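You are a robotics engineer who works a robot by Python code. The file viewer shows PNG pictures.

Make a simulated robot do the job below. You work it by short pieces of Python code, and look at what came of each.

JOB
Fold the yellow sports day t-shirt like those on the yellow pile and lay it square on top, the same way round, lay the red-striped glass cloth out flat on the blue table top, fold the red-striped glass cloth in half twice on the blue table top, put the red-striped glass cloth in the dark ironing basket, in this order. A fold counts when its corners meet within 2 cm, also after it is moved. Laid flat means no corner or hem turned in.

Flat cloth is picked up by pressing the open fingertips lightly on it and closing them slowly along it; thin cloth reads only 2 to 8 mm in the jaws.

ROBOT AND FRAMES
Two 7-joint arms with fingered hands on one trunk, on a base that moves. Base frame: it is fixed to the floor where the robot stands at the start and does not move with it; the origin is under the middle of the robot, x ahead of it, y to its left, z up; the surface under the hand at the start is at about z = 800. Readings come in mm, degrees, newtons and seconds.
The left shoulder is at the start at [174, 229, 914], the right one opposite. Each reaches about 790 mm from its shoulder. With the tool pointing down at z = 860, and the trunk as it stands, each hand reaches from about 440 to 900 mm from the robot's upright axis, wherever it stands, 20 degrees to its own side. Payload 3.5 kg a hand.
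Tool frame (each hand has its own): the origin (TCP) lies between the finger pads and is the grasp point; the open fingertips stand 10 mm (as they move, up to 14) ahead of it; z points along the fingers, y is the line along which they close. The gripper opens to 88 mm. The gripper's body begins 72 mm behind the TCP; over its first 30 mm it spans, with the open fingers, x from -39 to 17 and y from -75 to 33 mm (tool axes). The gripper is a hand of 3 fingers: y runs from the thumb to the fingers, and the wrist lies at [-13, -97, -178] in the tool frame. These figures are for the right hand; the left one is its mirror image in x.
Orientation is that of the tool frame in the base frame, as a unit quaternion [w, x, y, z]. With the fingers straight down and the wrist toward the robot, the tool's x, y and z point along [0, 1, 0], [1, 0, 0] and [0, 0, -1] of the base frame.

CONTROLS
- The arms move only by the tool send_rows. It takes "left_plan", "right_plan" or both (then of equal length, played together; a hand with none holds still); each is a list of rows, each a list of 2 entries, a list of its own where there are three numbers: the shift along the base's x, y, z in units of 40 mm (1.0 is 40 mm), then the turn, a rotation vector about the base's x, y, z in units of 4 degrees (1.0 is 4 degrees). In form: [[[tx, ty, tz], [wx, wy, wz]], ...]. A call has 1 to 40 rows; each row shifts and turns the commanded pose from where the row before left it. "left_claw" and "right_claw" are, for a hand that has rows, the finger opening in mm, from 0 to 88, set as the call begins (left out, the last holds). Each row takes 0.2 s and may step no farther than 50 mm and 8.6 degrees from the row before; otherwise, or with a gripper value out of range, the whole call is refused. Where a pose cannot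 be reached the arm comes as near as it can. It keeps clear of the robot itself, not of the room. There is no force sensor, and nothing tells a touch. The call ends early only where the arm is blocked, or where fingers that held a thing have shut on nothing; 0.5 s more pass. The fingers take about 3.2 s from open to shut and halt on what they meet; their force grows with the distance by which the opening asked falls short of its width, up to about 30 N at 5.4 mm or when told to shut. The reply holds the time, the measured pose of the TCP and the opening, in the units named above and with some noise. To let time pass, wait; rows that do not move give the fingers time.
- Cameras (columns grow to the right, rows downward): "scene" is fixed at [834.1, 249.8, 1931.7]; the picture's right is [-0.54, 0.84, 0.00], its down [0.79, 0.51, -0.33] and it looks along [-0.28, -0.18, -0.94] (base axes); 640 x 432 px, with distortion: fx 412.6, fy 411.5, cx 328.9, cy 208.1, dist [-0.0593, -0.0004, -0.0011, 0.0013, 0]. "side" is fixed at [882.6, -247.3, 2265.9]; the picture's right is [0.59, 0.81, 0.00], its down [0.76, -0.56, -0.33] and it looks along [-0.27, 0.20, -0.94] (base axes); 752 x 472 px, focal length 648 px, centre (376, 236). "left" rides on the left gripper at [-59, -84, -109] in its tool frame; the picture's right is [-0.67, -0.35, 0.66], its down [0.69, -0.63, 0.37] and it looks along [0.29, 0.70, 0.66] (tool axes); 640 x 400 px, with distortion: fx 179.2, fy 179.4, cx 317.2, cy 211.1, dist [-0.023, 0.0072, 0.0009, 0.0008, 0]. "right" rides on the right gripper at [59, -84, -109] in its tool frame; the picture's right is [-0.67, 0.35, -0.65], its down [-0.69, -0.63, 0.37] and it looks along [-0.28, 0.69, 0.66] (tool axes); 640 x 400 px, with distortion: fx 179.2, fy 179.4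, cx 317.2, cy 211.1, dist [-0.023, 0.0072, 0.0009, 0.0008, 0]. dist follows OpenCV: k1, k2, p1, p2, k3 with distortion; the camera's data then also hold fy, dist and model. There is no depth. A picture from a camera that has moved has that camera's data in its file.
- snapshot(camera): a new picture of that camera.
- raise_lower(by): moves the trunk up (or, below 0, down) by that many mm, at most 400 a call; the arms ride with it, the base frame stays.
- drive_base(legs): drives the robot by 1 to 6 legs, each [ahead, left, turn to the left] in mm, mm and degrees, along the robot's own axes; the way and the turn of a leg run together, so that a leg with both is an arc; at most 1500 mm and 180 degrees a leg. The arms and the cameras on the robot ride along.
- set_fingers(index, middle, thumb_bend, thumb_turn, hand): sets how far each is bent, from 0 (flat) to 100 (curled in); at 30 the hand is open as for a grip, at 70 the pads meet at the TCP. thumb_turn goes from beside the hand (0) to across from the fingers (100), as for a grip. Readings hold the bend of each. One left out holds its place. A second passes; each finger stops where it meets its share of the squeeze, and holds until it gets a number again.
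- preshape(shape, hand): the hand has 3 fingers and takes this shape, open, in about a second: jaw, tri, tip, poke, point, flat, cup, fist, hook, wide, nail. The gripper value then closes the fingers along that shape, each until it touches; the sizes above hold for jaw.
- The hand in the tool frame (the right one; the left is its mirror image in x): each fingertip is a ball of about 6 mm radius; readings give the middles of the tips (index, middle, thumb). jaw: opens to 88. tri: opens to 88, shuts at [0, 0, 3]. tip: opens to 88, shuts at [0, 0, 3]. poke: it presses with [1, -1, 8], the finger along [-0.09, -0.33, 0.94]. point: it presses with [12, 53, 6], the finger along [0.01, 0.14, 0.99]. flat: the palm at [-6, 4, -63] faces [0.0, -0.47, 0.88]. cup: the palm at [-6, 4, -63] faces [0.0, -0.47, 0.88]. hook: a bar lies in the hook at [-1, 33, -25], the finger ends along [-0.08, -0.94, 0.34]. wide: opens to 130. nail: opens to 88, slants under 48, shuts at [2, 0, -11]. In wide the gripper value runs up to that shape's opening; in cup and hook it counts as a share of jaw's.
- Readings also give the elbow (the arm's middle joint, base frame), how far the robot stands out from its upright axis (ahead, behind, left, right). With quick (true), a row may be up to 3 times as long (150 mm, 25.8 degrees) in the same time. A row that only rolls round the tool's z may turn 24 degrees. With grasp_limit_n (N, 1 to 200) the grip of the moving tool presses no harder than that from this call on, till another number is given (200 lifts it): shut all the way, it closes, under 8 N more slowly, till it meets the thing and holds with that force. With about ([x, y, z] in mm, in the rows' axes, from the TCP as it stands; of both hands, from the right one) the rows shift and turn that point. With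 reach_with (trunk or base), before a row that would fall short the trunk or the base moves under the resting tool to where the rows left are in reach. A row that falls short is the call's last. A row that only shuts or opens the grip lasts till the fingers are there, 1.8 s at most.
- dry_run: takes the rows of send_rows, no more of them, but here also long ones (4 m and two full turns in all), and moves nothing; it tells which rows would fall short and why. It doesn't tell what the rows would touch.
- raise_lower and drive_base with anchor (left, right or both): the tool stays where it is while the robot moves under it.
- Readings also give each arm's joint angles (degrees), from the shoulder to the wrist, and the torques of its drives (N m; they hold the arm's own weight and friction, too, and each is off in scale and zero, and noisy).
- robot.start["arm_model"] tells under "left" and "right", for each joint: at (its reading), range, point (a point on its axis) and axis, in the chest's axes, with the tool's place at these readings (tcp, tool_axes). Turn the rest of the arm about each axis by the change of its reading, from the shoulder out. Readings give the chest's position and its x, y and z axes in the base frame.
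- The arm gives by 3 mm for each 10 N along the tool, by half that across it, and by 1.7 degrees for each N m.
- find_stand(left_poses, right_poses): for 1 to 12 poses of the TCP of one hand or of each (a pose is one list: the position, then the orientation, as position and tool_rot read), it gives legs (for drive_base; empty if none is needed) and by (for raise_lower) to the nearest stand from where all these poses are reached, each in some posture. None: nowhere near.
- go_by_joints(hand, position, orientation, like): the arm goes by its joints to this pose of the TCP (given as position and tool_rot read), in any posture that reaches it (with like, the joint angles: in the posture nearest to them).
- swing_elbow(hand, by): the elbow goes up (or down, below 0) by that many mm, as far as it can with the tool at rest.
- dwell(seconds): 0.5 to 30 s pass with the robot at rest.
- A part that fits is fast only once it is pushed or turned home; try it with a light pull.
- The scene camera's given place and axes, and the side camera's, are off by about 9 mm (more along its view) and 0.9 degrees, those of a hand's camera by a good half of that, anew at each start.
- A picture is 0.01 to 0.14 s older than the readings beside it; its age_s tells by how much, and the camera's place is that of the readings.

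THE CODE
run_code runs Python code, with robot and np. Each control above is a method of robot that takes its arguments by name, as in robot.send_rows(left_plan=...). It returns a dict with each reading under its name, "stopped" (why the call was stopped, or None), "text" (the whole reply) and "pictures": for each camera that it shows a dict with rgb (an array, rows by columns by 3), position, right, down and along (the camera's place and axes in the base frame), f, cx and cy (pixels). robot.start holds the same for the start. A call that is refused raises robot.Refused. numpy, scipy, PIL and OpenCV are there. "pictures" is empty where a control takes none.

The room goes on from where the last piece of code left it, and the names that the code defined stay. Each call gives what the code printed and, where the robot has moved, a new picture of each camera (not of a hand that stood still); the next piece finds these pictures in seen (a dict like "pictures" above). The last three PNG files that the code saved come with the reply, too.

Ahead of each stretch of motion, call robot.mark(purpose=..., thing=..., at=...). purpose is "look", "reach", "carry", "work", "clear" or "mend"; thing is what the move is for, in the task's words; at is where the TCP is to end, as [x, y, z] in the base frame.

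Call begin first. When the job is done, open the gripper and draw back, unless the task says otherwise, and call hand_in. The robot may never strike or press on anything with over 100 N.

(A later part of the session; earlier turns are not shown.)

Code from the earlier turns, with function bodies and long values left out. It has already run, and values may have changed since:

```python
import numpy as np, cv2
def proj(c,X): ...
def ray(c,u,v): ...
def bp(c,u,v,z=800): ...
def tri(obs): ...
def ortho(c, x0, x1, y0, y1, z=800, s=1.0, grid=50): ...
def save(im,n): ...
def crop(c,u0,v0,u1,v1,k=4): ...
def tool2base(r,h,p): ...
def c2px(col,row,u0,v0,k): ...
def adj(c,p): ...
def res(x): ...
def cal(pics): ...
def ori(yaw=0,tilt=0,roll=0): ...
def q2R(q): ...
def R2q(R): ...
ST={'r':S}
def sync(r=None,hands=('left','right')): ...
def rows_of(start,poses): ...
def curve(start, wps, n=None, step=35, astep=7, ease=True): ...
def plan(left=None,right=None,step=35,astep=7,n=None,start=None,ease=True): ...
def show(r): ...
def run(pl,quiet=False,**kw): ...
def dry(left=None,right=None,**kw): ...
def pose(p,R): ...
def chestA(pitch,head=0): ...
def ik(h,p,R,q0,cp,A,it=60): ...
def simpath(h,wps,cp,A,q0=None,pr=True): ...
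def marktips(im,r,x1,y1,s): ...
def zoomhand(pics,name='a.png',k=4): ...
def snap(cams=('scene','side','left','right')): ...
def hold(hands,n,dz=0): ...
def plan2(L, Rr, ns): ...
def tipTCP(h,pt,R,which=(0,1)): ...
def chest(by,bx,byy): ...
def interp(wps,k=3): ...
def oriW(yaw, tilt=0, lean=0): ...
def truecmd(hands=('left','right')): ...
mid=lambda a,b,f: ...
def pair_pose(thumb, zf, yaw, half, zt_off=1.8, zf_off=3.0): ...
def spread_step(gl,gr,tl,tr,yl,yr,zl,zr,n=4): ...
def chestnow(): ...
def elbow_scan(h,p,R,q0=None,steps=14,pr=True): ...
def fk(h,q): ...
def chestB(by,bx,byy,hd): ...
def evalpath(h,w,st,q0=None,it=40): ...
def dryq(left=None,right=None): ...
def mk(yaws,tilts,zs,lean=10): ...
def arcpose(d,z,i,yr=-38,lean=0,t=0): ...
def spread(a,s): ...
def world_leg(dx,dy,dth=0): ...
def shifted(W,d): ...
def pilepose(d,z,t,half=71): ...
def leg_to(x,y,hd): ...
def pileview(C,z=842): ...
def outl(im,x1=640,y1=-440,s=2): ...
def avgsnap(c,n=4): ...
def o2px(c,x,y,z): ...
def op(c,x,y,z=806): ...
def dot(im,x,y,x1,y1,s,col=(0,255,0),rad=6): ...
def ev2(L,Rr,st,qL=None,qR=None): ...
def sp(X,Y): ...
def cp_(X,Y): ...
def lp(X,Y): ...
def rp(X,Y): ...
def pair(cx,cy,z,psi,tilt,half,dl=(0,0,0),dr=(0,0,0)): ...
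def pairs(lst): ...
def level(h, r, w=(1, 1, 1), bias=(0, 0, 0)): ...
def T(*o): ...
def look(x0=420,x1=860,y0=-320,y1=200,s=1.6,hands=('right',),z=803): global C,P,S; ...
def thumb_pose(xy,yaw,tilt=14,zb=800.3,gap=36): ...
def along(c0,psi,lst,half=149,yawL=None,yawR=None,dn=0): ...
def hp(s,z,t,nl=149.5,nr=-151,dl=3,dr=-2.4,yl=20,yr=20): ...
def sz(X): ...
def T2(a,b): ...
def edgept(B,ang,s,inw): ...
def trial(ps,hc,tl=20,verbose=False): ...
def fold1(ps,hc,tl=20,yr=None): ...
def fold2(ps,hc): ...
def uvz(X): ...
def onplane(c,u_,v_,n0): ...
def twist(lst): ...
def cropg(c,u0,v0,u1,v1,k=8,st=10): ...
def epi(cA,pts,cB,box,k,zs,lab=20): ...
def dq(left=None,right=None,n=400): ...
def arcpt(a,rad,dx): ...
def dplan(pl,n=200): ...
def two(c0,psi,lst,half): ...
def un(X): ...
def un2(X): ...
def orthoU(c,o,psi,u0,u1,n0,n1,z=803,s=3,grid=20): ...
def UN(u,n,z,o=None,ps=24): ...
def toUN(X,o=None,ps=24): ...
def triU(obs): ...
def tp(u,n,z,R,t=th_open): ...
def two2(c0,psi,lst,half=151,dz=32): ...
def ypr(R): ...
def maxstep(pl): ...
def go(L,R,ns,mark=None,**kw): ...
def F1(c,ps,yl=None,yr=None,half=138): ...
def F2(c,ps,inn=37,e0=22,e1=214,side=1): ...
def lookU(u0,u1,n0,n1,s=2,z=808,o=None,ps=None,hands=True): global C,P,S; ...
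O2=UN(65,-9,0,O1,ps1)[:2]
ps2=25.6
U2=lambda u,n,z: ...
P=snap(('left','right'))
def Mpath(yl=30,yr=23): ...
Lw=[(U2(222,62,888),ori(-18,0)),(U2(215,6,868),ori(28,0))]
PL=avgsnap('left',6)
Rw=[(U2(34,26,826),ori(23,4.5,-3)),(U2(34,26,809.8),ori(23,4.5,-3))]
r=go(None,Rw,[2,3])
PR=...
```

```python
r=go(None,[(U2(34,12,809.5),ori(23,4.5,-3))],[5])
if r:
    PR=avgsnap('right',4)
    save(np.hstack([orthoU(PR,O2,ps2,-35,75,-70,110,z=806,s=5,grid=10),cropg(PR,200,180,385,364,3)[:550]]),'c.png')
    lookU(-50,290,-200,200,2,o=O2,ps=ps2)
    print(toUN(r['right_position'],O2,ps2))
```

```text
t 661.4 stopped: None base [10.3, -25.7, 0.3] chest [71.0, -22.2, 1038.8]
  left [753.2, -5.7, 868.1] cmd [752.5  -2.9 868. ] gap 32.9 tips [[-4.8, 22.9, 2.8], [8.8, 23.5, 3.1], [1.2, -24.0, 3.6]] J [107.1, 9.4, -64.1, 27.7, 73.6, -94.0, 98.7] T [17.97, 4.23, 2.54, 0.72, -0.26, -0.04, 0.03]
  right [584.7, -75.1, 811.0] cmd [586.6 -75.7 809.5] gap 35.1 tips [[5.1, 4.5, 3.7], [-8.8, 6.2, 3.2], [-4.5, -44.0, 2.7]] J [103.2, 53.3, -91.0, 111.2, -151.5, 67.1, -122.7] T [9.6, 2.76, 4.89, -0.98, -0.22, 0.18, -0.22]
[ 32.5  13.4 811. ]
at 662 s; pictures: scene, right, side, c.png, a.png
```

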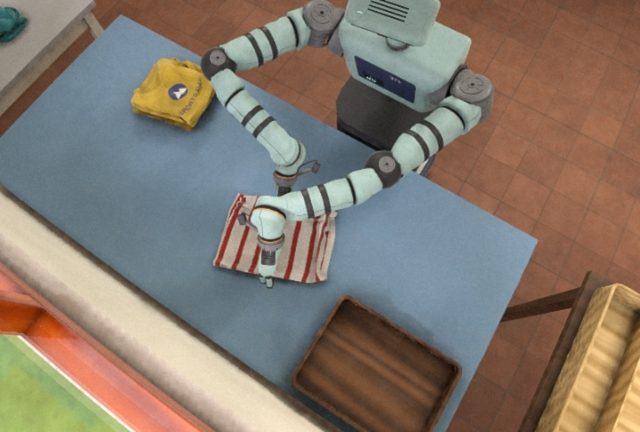

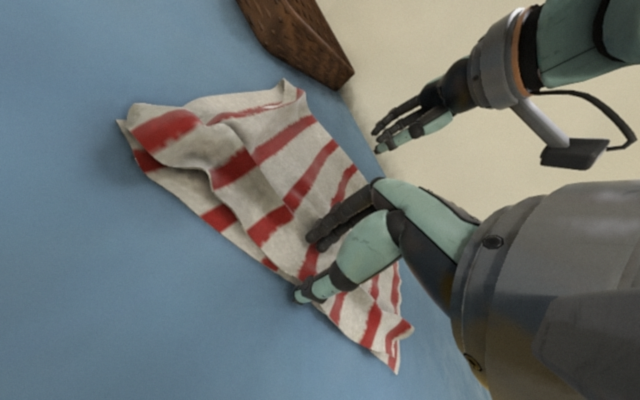

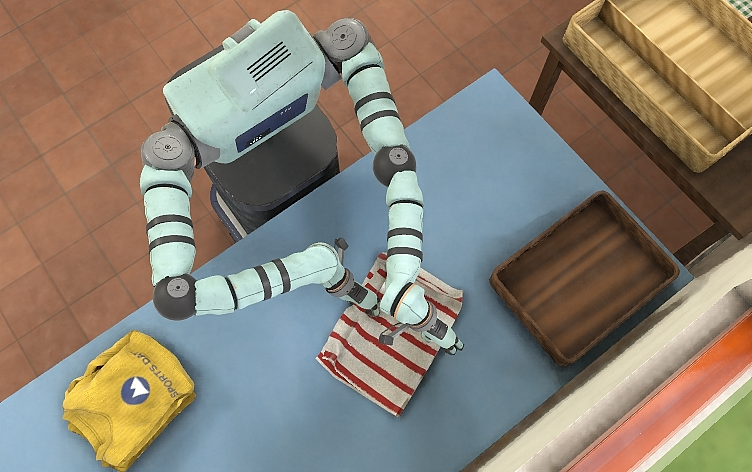

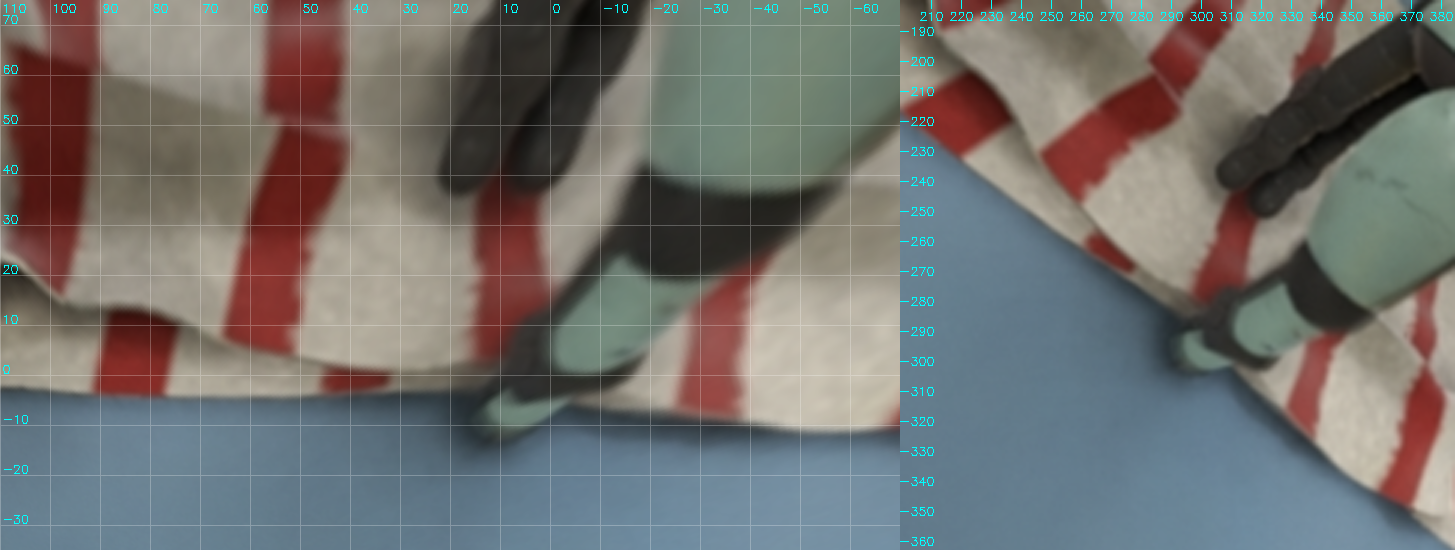

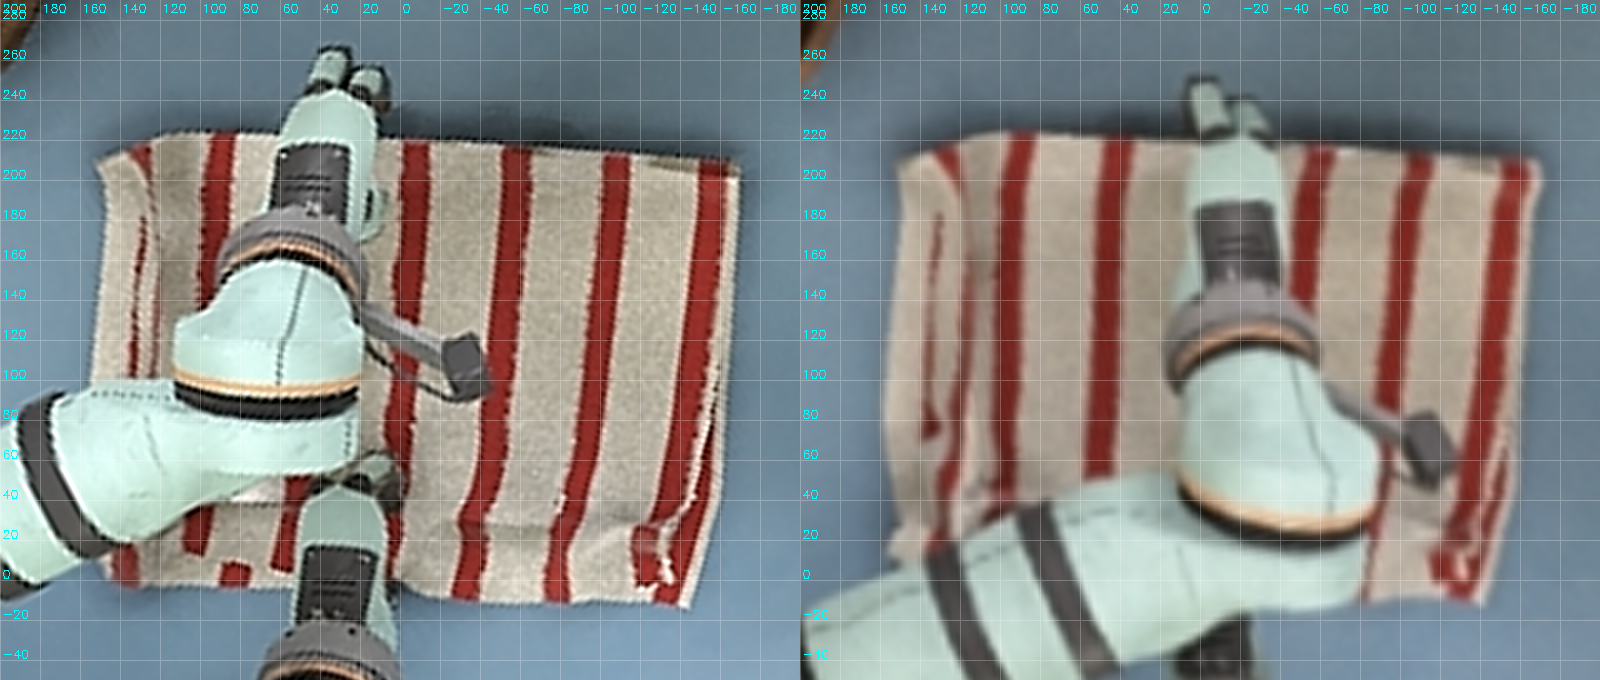

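```python
Lw=[(U2(150,110,872),ori(12,0)),(U2(66,150,850),ori(-2,0)),(U2(62,150,809.5),ori(-2,0))]
pl=plan2(Lw,None,[4,4,3]); print(maxstep(pl),dplan(pl,300))
r=go(Lw,None,[4,4,3],mark=('work',),left_claw=4)
if r:
    lookU(-50,290,-200,200,2,o=O2,ps=ps2)
    save(np.hstack([cropg(P['left'],250,150,450,330,4),orthoU(P['right'],O2,ps2,-35,109,-70,110,z=806,s=5,grid=10)]),'c.png')
```

```text
(np.float64(36.2), np.float64(4.0)) every row is in reach
t 664.7 stopped: None base [10.3, -25.7, 0.3] chest [70.6, -21.6, 1038.2]
  left [551.2, 59.3, 810.9] cmd [552.3  60.8 809.5] gap 3.0 tips [[-4.8, 8.4, 2.3], [9.4, 7.8, 2.7], [-0.4, -8.5, 2.4]] J [81.9, 49.5, -64.2, 117.5, 75.7, -106.3, 115.1] T [10.91, 2.94, 4.5, 0.69, 0.02, 0.13, -0.03]
  right [585.4, -74.6, 810.7] cmd [586.6 -75.7 809.5] gap 41.4 tips [[5.1, 4.5, 3.7], [-8.8, 6.2, 3.2], [-4.5, -50.0, 1.3]] J [103.1, 53.3, -91.0, 111.3, -152.1, 66.9, -122.4] T [9.29, 1.95, 5.91, 0.09, 0.03, -0.12, -0.01]
at 665 s; pictures: scene, right, left, side, a.png, c.png
```

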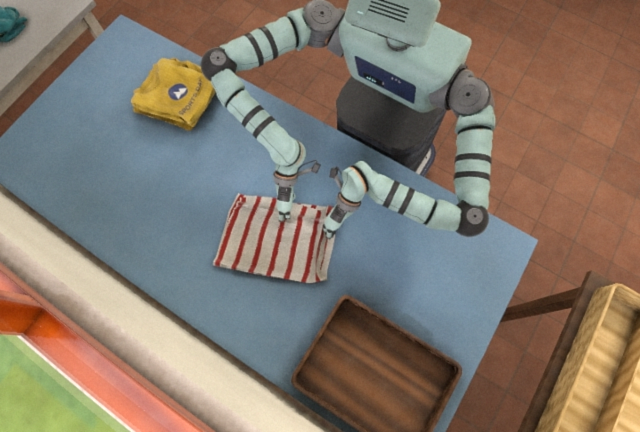

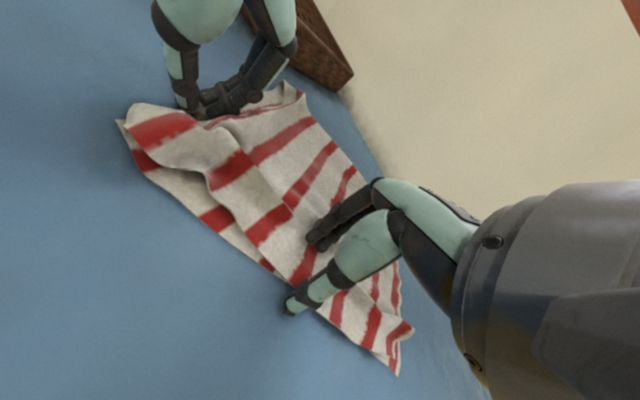

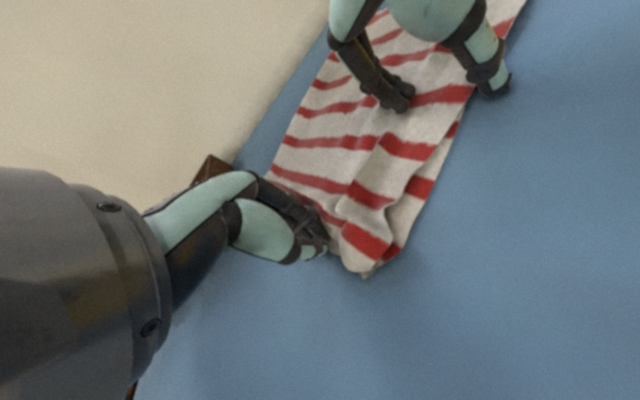

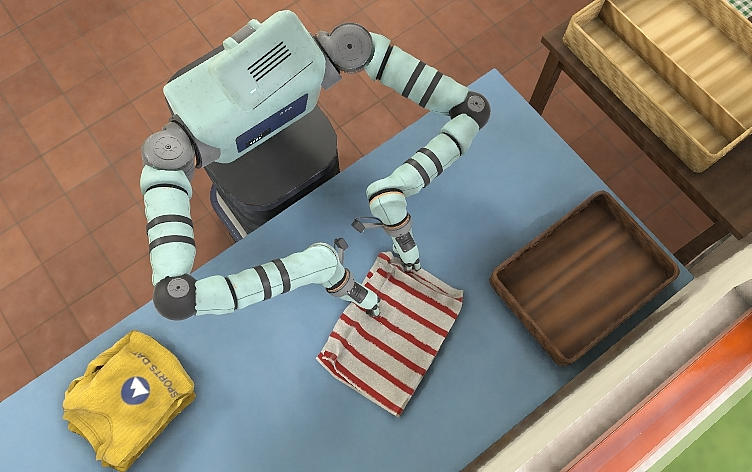

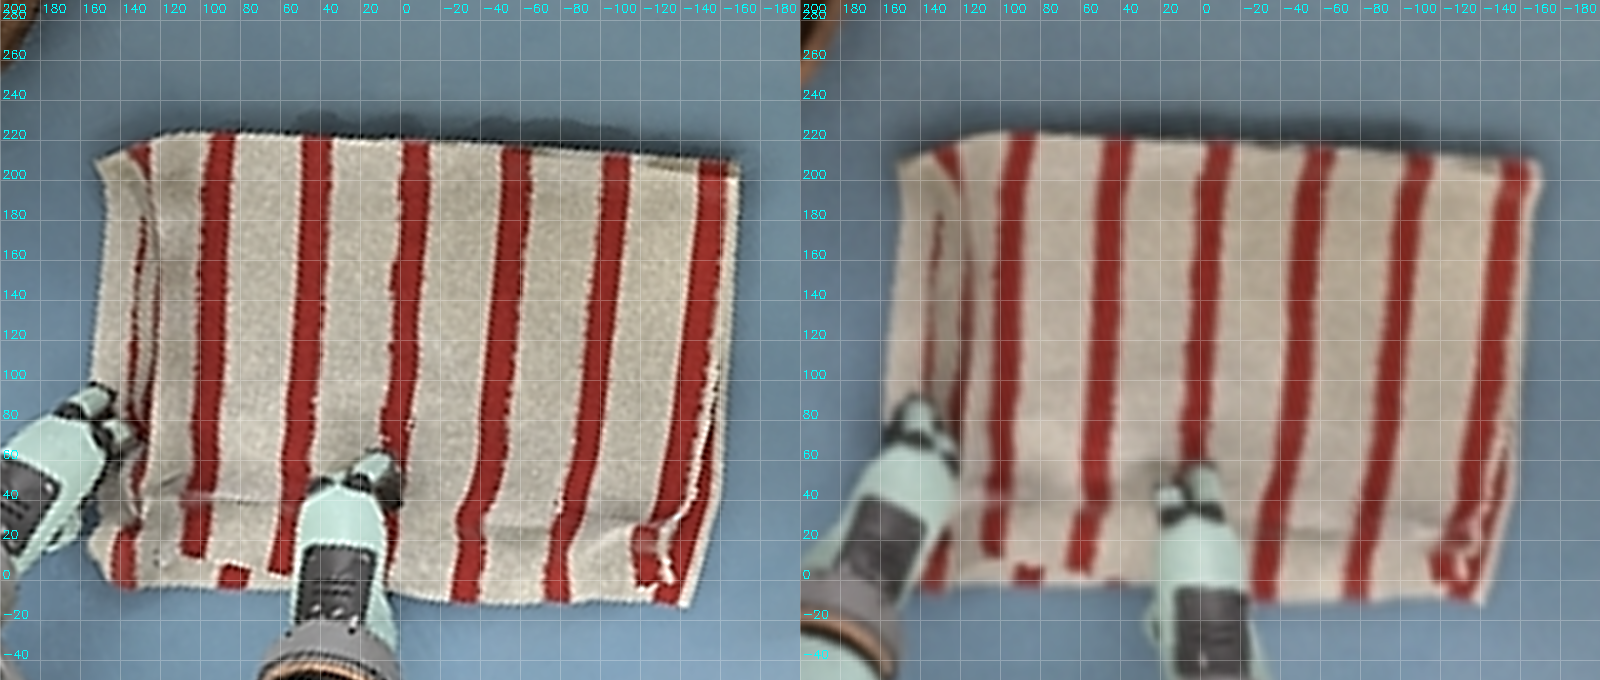

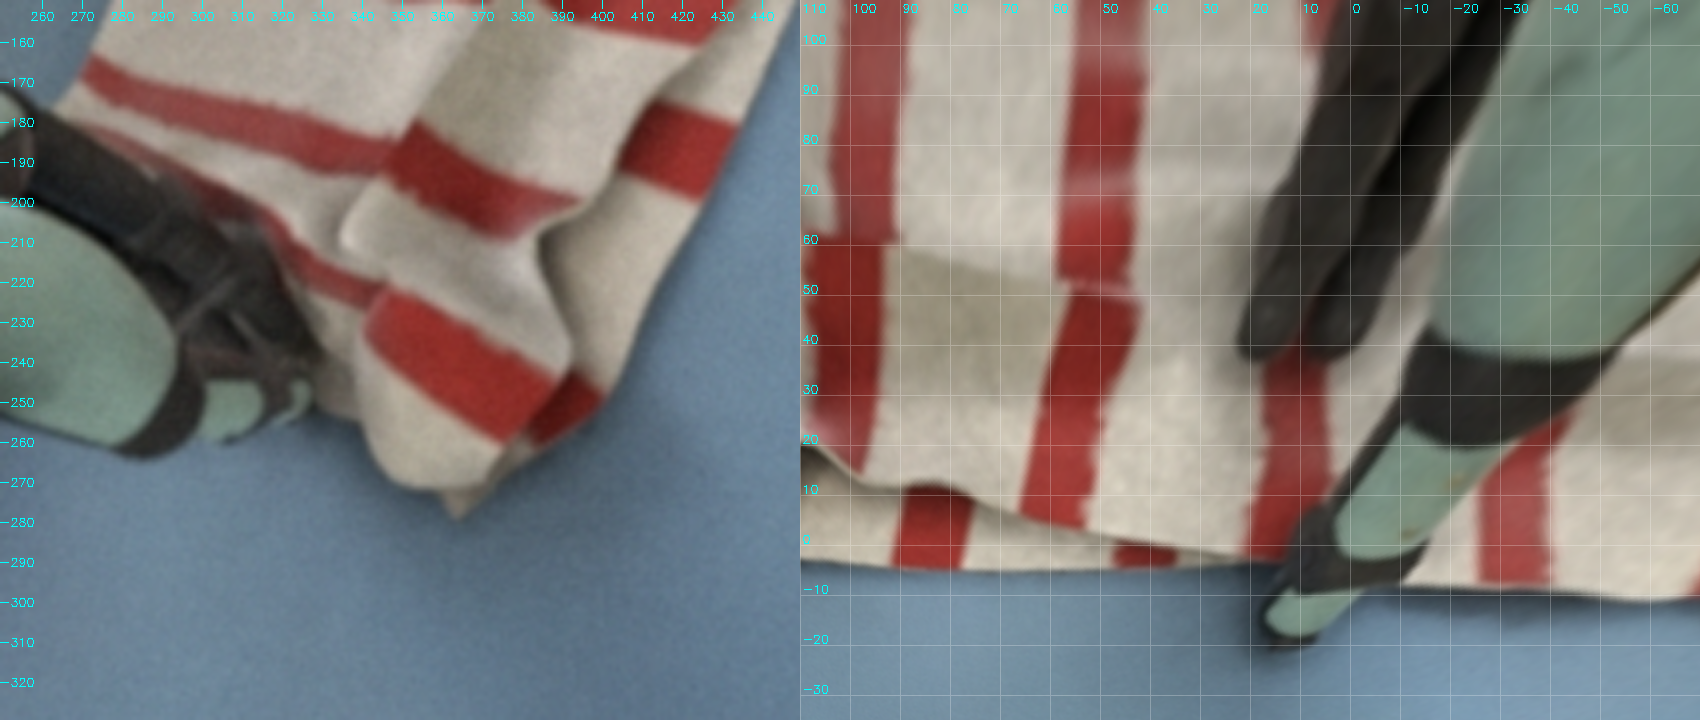

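```python
r=go([(U2(62,150,808.8),ori(-2,0))]*2,[(U2(34,11,809.5),ori(23,1.5,-3)),(U2(34,-5,809.5),ori(23,1.5,-3))],[2,5])
if r:
    lookU(-50,290,-200,200,2,o=O2,ps=ps2)
    save(np.hstack([cropg(P['left'],250,50,550,330,2.6)[:720],orthoU(P['right'],O2,ps2,-35,109,-80,100,z=806,s=5,grid=10)]),'c.png')
    print(toUN(r['right_position'],O2,ps2))
```

```text
t 666.5 stopped: None base [10.3, -25.7, 0.3] chest [70.6, -21.5, 1038.1]
  left [551.0, 59.5, 810.6] cmd [552.3  60.8 808.8] gap 5.2 tips [[-4.3, 8.4, 3.2], [9.4, 7.8, 2.7], [0.2, -8.3, 2.2]] J [81.8, 49.6, -64.1, 117.6, 75.6, -106.2, 115.0] T [10.9, 4.14, 4.21, 0.75, 0.18, -0.08, -0.02]
  right [592.8, -89.1, 810.7] cmd [594.  -91.  809.5] gap 40.0 tips [[4.9, 5.0, 2.9], [-8.8, 6.2, 3.2], [-4.5, -50.0, 1.3]] J [103.4, 54.8, -91.0, 108.7, -145.5, 64.6, -127.4] T [9.19, 3.7, 5.21, -0.84, -0.09, 0.24, -0.15]
[ 33.8  -2.7 810.7]
at 666 s; pictures: scene, right, side, a.png, c.png
```

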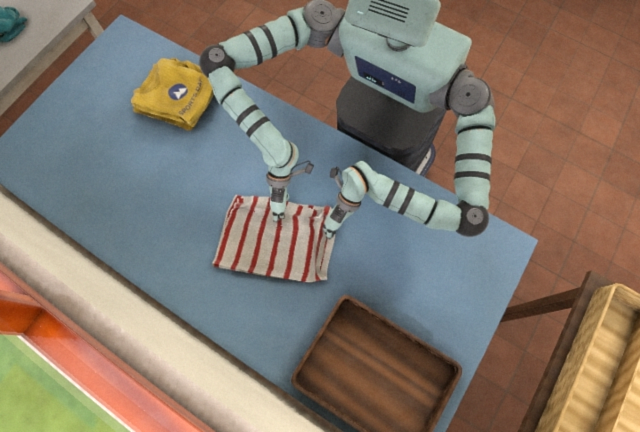

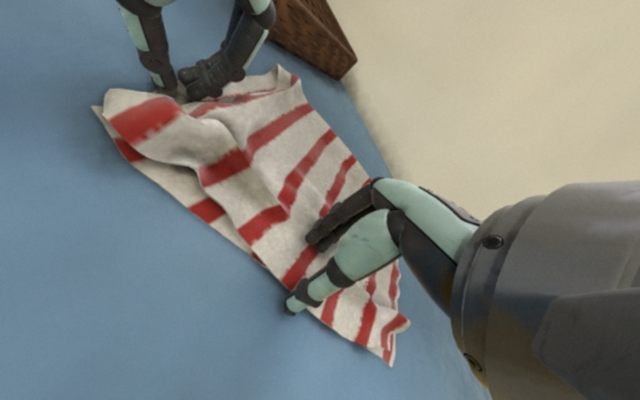

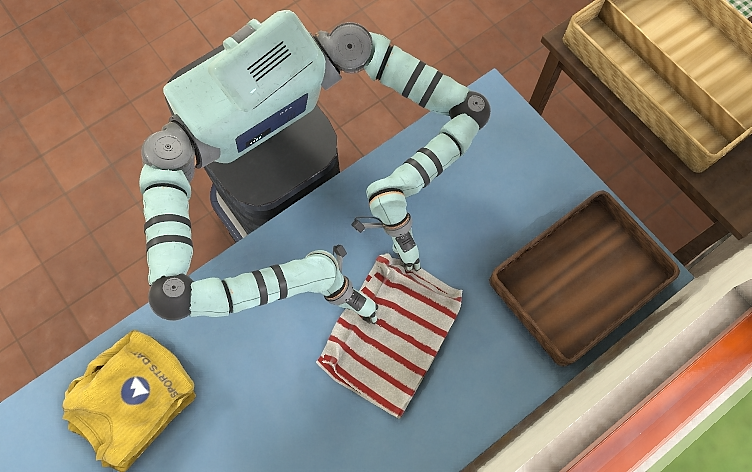

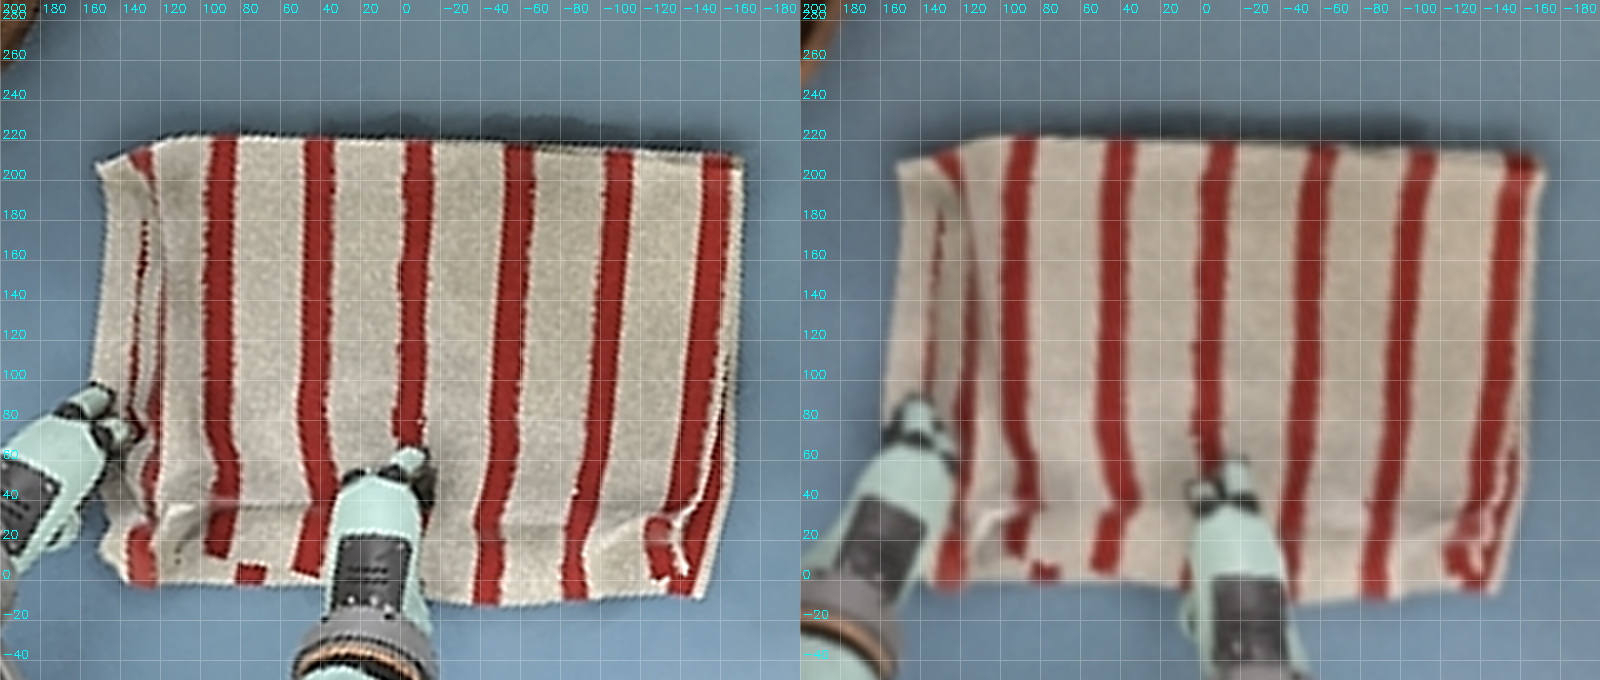

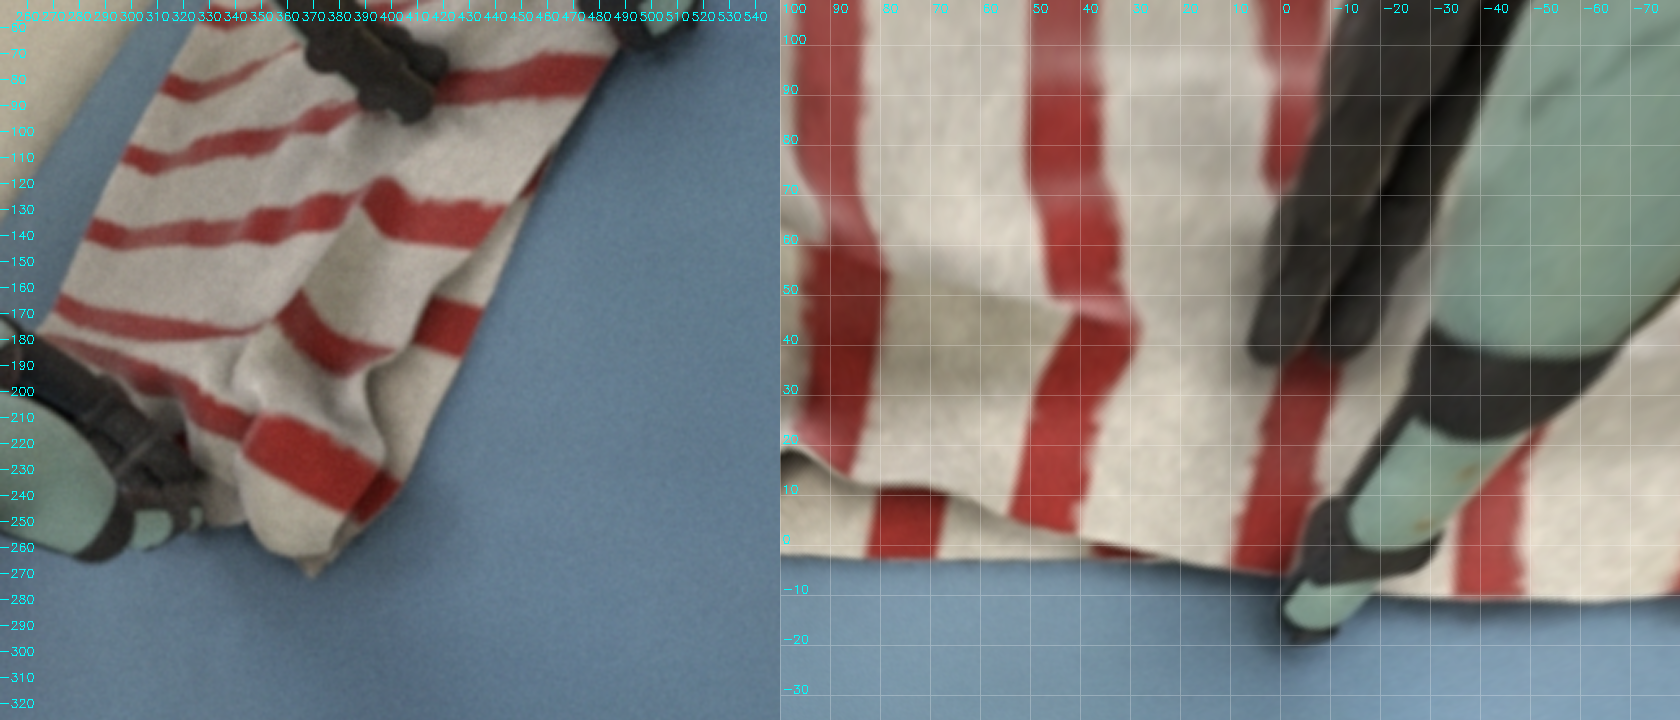

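```python
r=go(None,[(U2(34,-19,809.5),ori(23,1.5,-3))],[5])
if r:
    lookU(-50,290,-200,200,2,o=O2,ps=ps2)
    save(np.hstack([cropg(P['left'],250,20,550,300,2.6)[:720],orthoU(P['right'],O2,ps2,-35,109,-90,90,z=806,s=5,grid=10)]),'c.png')
    print(toUN(r['right_position'],O2,ps2))
```

```text
t 667.9 stopped: None base [10.3, -25.7, 0.3] chest [70.5, -21.6, 1038.1]
  left [550.9, 59.4, 810.5] cmd [552.3  60.8 808.8] gap 4.4 tips [[-4.9, 6.7, 3.2], [8.0, 7.1, 3.1], [0.2, -8.3, 2.2]] J [81.8, 49.6, -64.1, 117.6, 75.6, -106.2, 115.1] T [11.03, 3.51, 4.47, 0.47, -0.08, -0.09, -0.06]
  right [598.9, -101.4, 810.7] cmd [ 600.  -103.7  809.5] gap 40.0 tips [[4.9, 5.0, 2.9], [-8.8, 6.2, 3.2], [-4.5, -50.0, 1.3]] J [102.9, 56.4, -91.0, 108.2, -144.2, 62.9, -128.9] T [9.66, 3.67, 5.49, -0.84, -0.08, 0.22, -0.15]
[ 34.  -16.5 810.7]
at 668 s; pictures: scene, right, side, a.png, c.png
```

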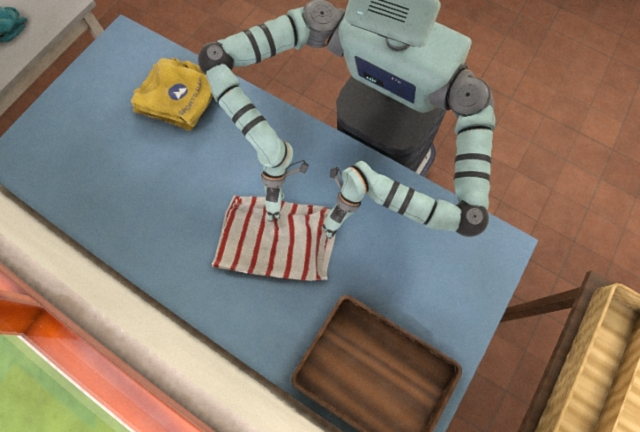

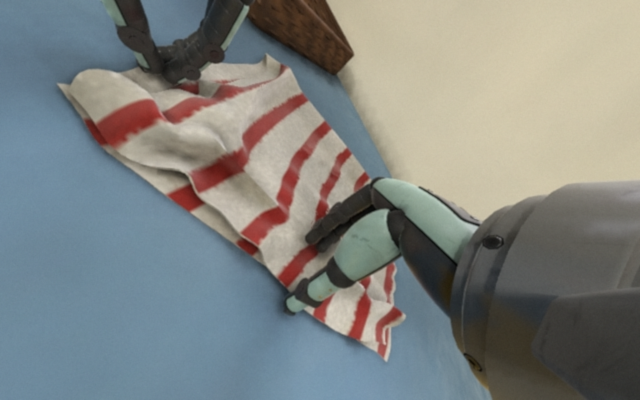

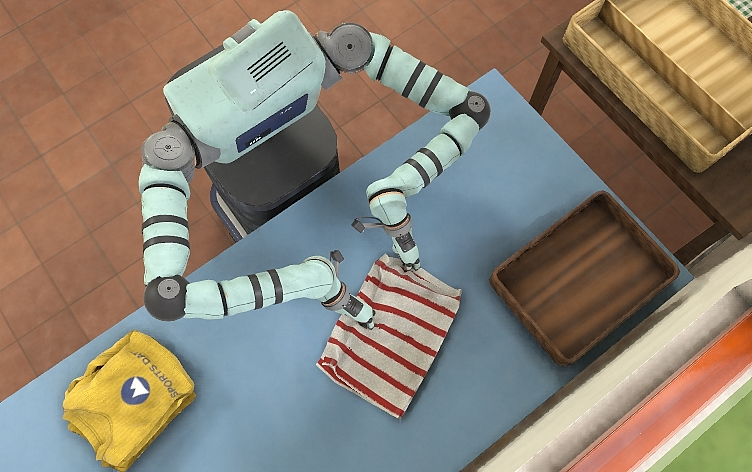

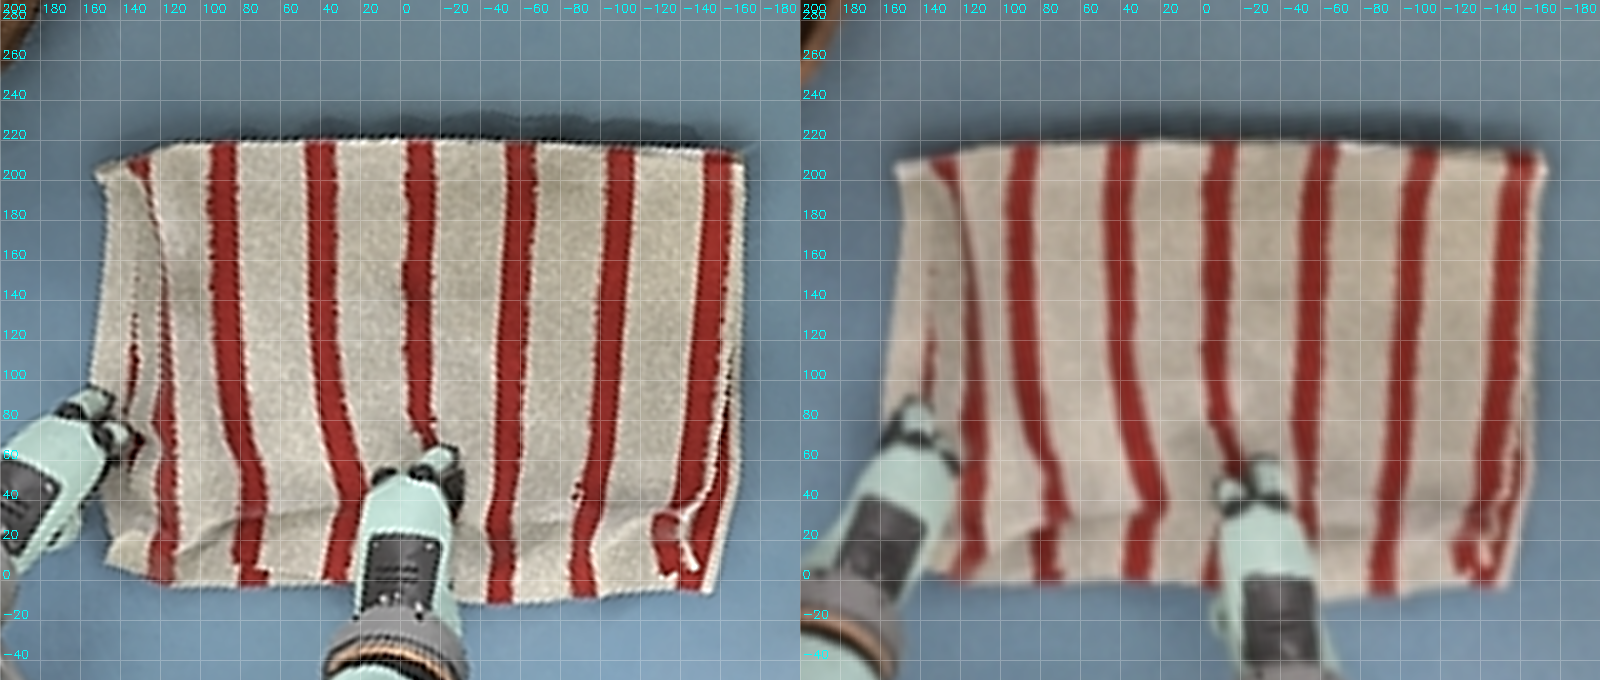

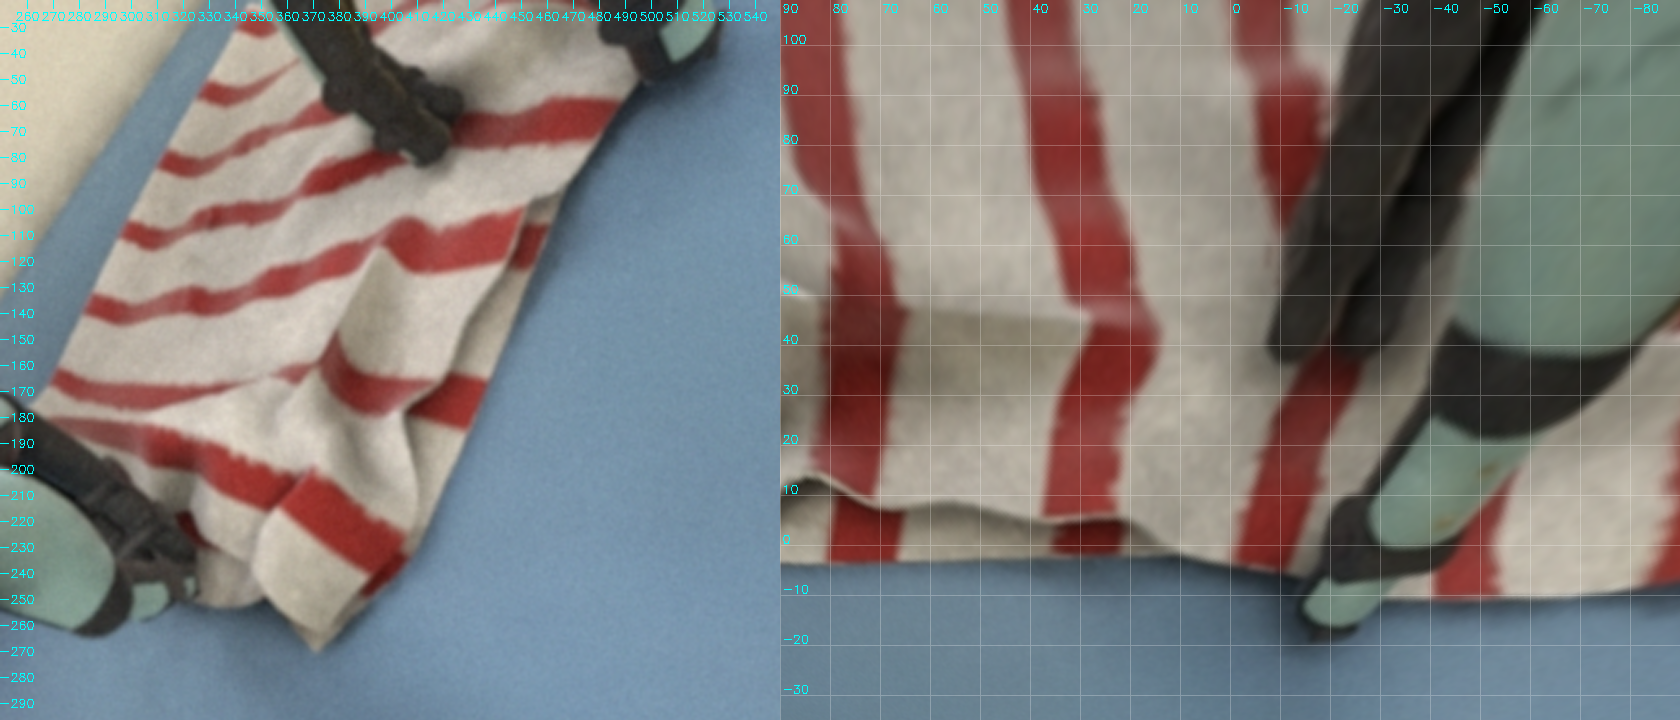

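```python
Lw=[(U2(64,150,832),ori(-2,0)),(U2(150,105,872),ori(12,0)),(U2(205,0,866),ori(28,0))]
Rw=[(U2(34,-17,824),ori(23,3,-3)),(U2(32,-10,832),ori(23,4.5,-3)),(U2(32,-8,832),ori(23,4.5,-3))]
r=go(Lw,Rw,[2,4,4],mark=('reach',),left_claw=30)
if r:
    lookU(-50,290,-200,200,2,o=O2,ps=ps2)
    PR=avgsnap('right',4); PL=avgsnap('left',4)
    save(np.hstack([orthoU(PR,O2,ps2,-35,85,-90,70,z=807,s=5.5,grid=10),orthoU(PL,O2,ps2,150,270,-65,55,z=818,s=5.5,grid=10)]),'c.png')
    print(toUN(r['right_position'],O2,ps2),toUN(r['left_position'],O2,ps2))
```

```text
t 671.7 stopped: None base [10.3, -25.7, 0.3] chest [72.2, -22.2, 1038.0]
  left [745.5, -13.1, 865.2] cmd [746.  -12.6 866. ] gap 30.3 tips [[-5.4, 21.7, 2.4], [8.7, 21.6, 2.8], [0.0, -22.1, 2.0]] J [106.1, 10.7, -63.7, 33.0, 73.9, -97.4, 102.7] T [17.97, 4.25, 3.17, 0.7, -0.23, -0.02, 0.01]
  right [592.8, -94.2, 832.0] cmd [593.5 -94.6 832. ] gap 41.1 tips [[4.9, 4.7, 3.6], [-8.8, 6.2, 3.2], [-4.5, -50.0, 1.3]] J [104.8, 57.5, -90.2, 112.2, -147.5, 65.5, -126.0] T [10.75, 2.79, 7.51, -0.34, -0.25, -0.14, 0.02]
[ 31.6  -7.3 832. ] [ 2.043e+02 -2.000e-01  8.652e+02]
at 672 s; pictures: scene, right, left, side, a.png, c.png
```

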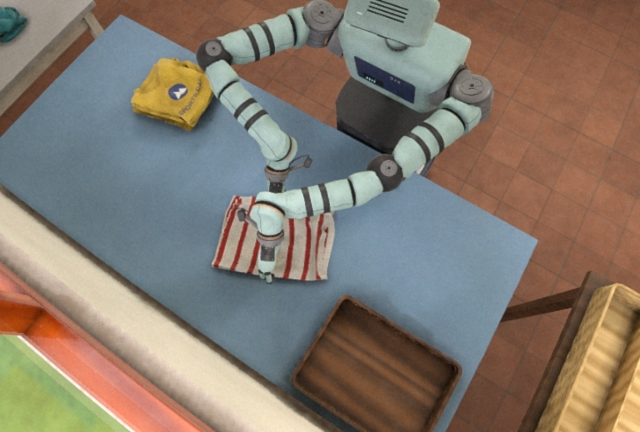

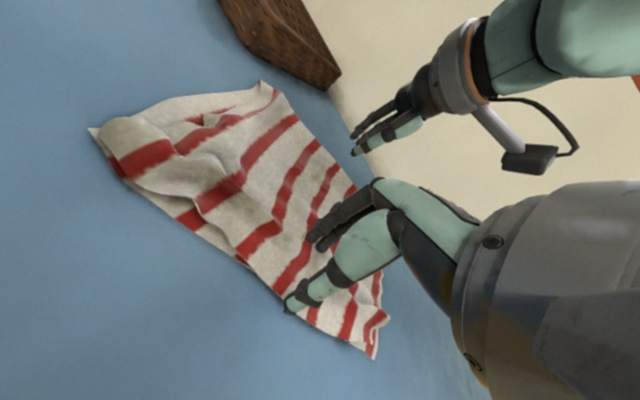

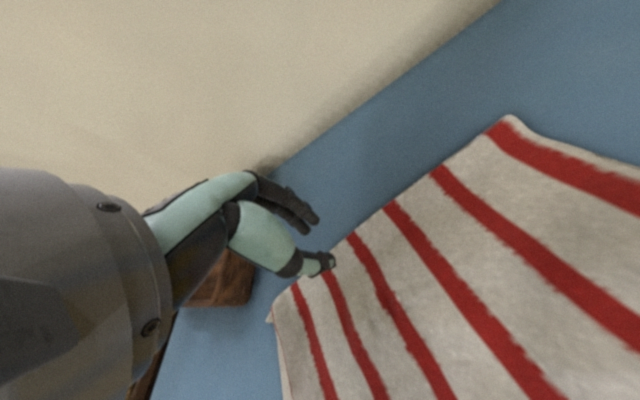

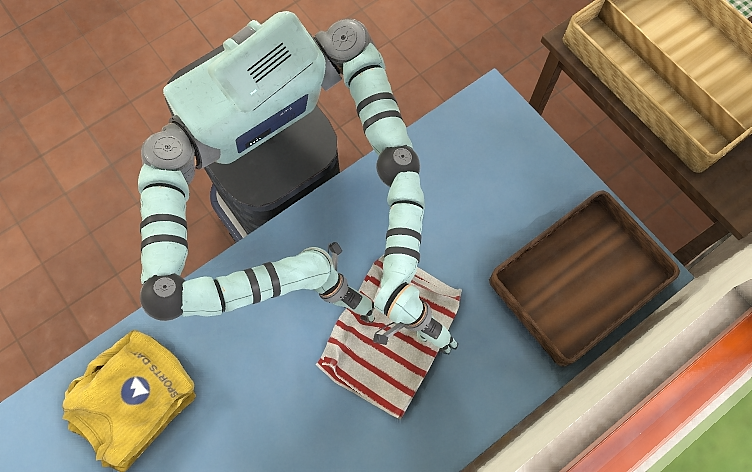

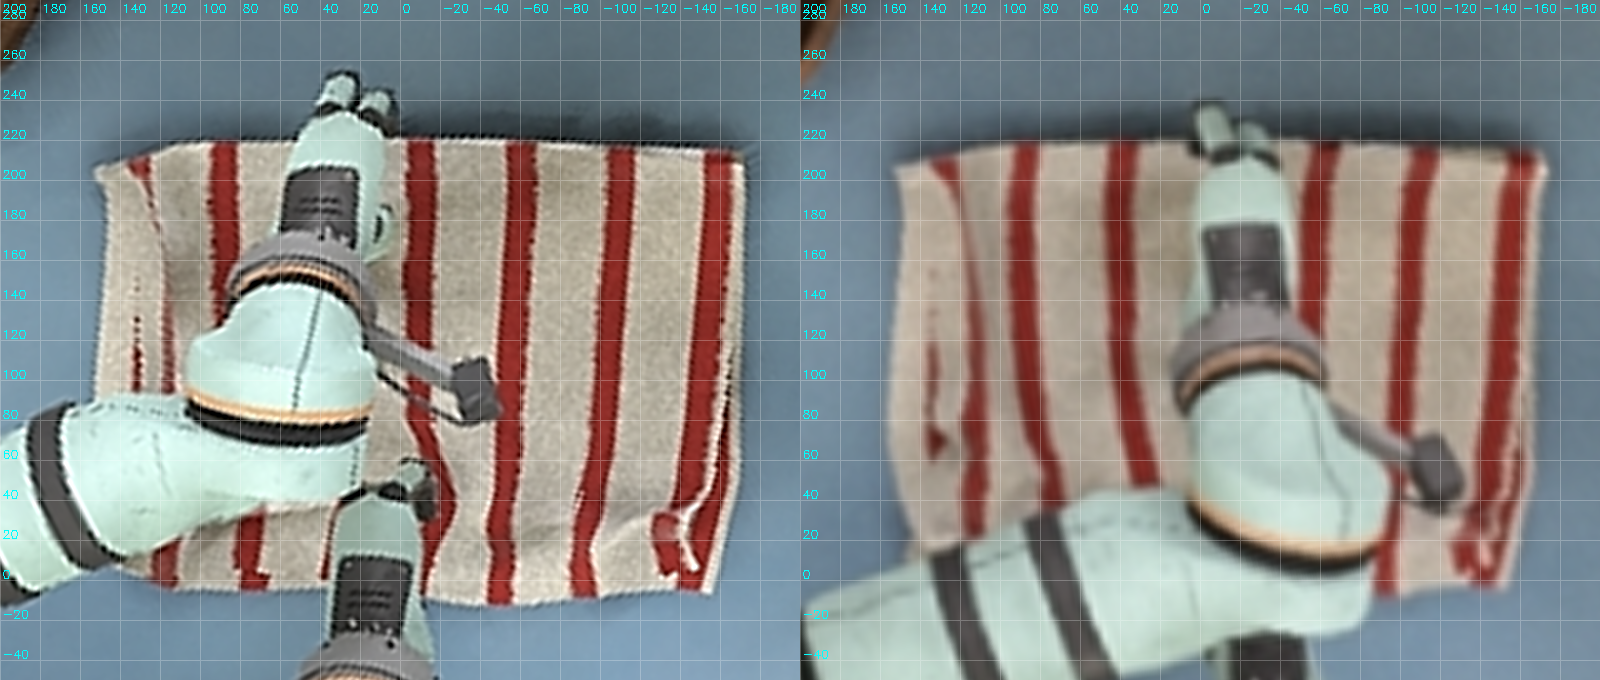

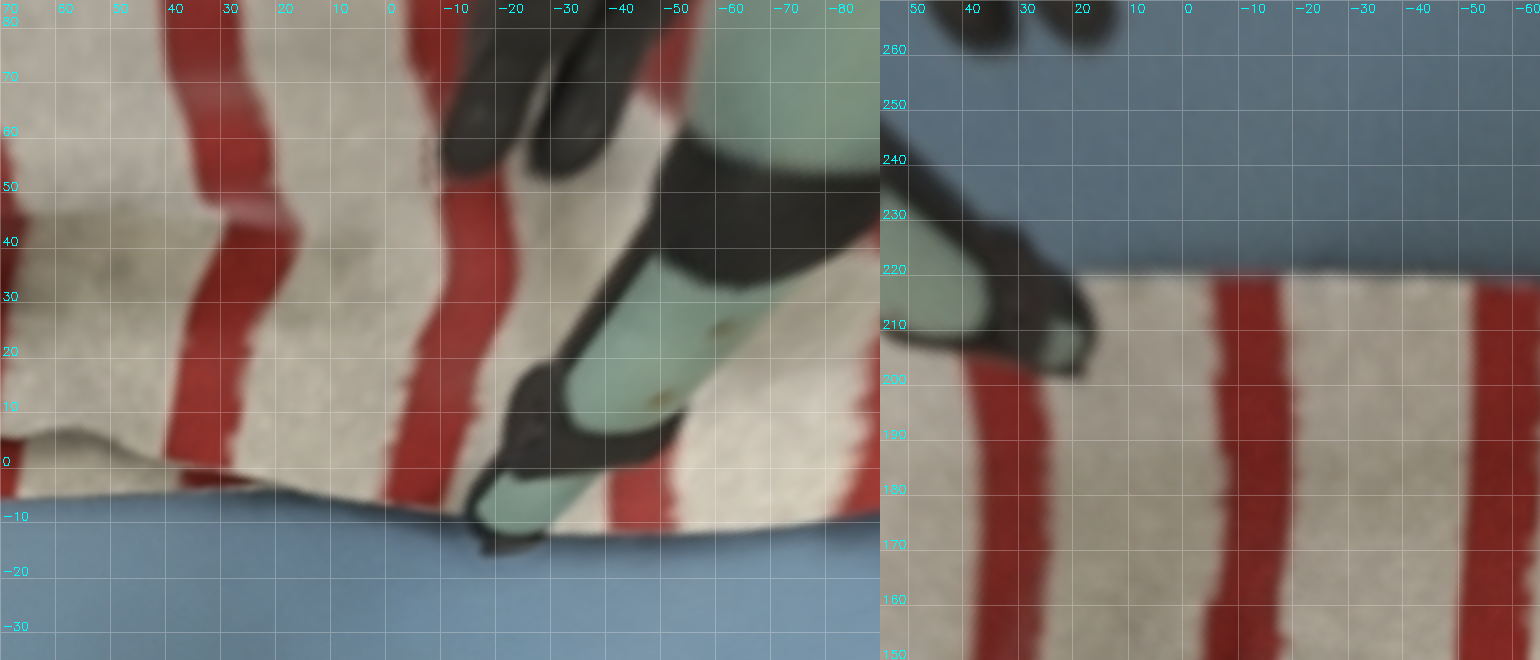

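```python
r=robot.set_fingers(index=43,middle=43,thumb_bend=69,hand='left'); ST['r']=r; print(r['left_fingertips'],r['left_bend'])
Lw=[(U2(196,-7,830),ori(27,-3)),(U2(195,-7,809.8),ori(27,-3))]
Rw=[(U2(33,-7.5,820),ori(23,4.5,-3)),(U2(33,-7.5,809.3),ori(23,4.5,-3))]
r=go(Lw,Rw,[3,3],mark=('reach',))
if r:
    P=snap(('left','right'))
    save(np.hstack([cropg(P['left'],260,160,420,320,5),cropg(P['right'],230,190,390,350,5)]),'c.png')
    print(toUN(r['right_position'],O2,ps2),toUN(r['left_position'],O2,ps2))
```

```text
[[-5.1, 35.0, 3.5], [8.8, 34.8, 2.1], [-2.9, -7.8, 2.0]] [44.0, 43.0, 69.0, 100.0]
t 674.7 stopped: None base [10.3, -25.7, 0.3] chest [71.1, -22.6, 1038.3]
  left [740.0, -24.6, 811.2] cmd [740.  -23.3 809.8] gap 28.1 tips [[-5.1, 35.0, 3.5], [8.6, 36.2, 2.4], [-2.9, -7.8, 2.0]] J [103.5, 4.6, -64.2, 23.1, 70.9, -88.6, 96.9] T [14.46, 4.25, 1.79, 0.98, 0.07, -0.16, 0.05]
  right [593.0, -93.8, 810.7] cmd [594.2 -93.7 809.3] gap 41.1 tips [[5.4, 6.2, 4.3], [-8.8, 6.2, 3.2], [-4.5, -50.0, 1.3]] J [102.3, 56.1, -90.9, 111.1, -150.7, 64.5, -124.1] T [9.14, 2.1, 5.82, 0.09, 0.15, -0.07, -0.07]
[ 31.9  -7.1 810.7] [194.4  -8.2 811.2]
at 675 s; pictures: scene, right, left, side, c.png
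```

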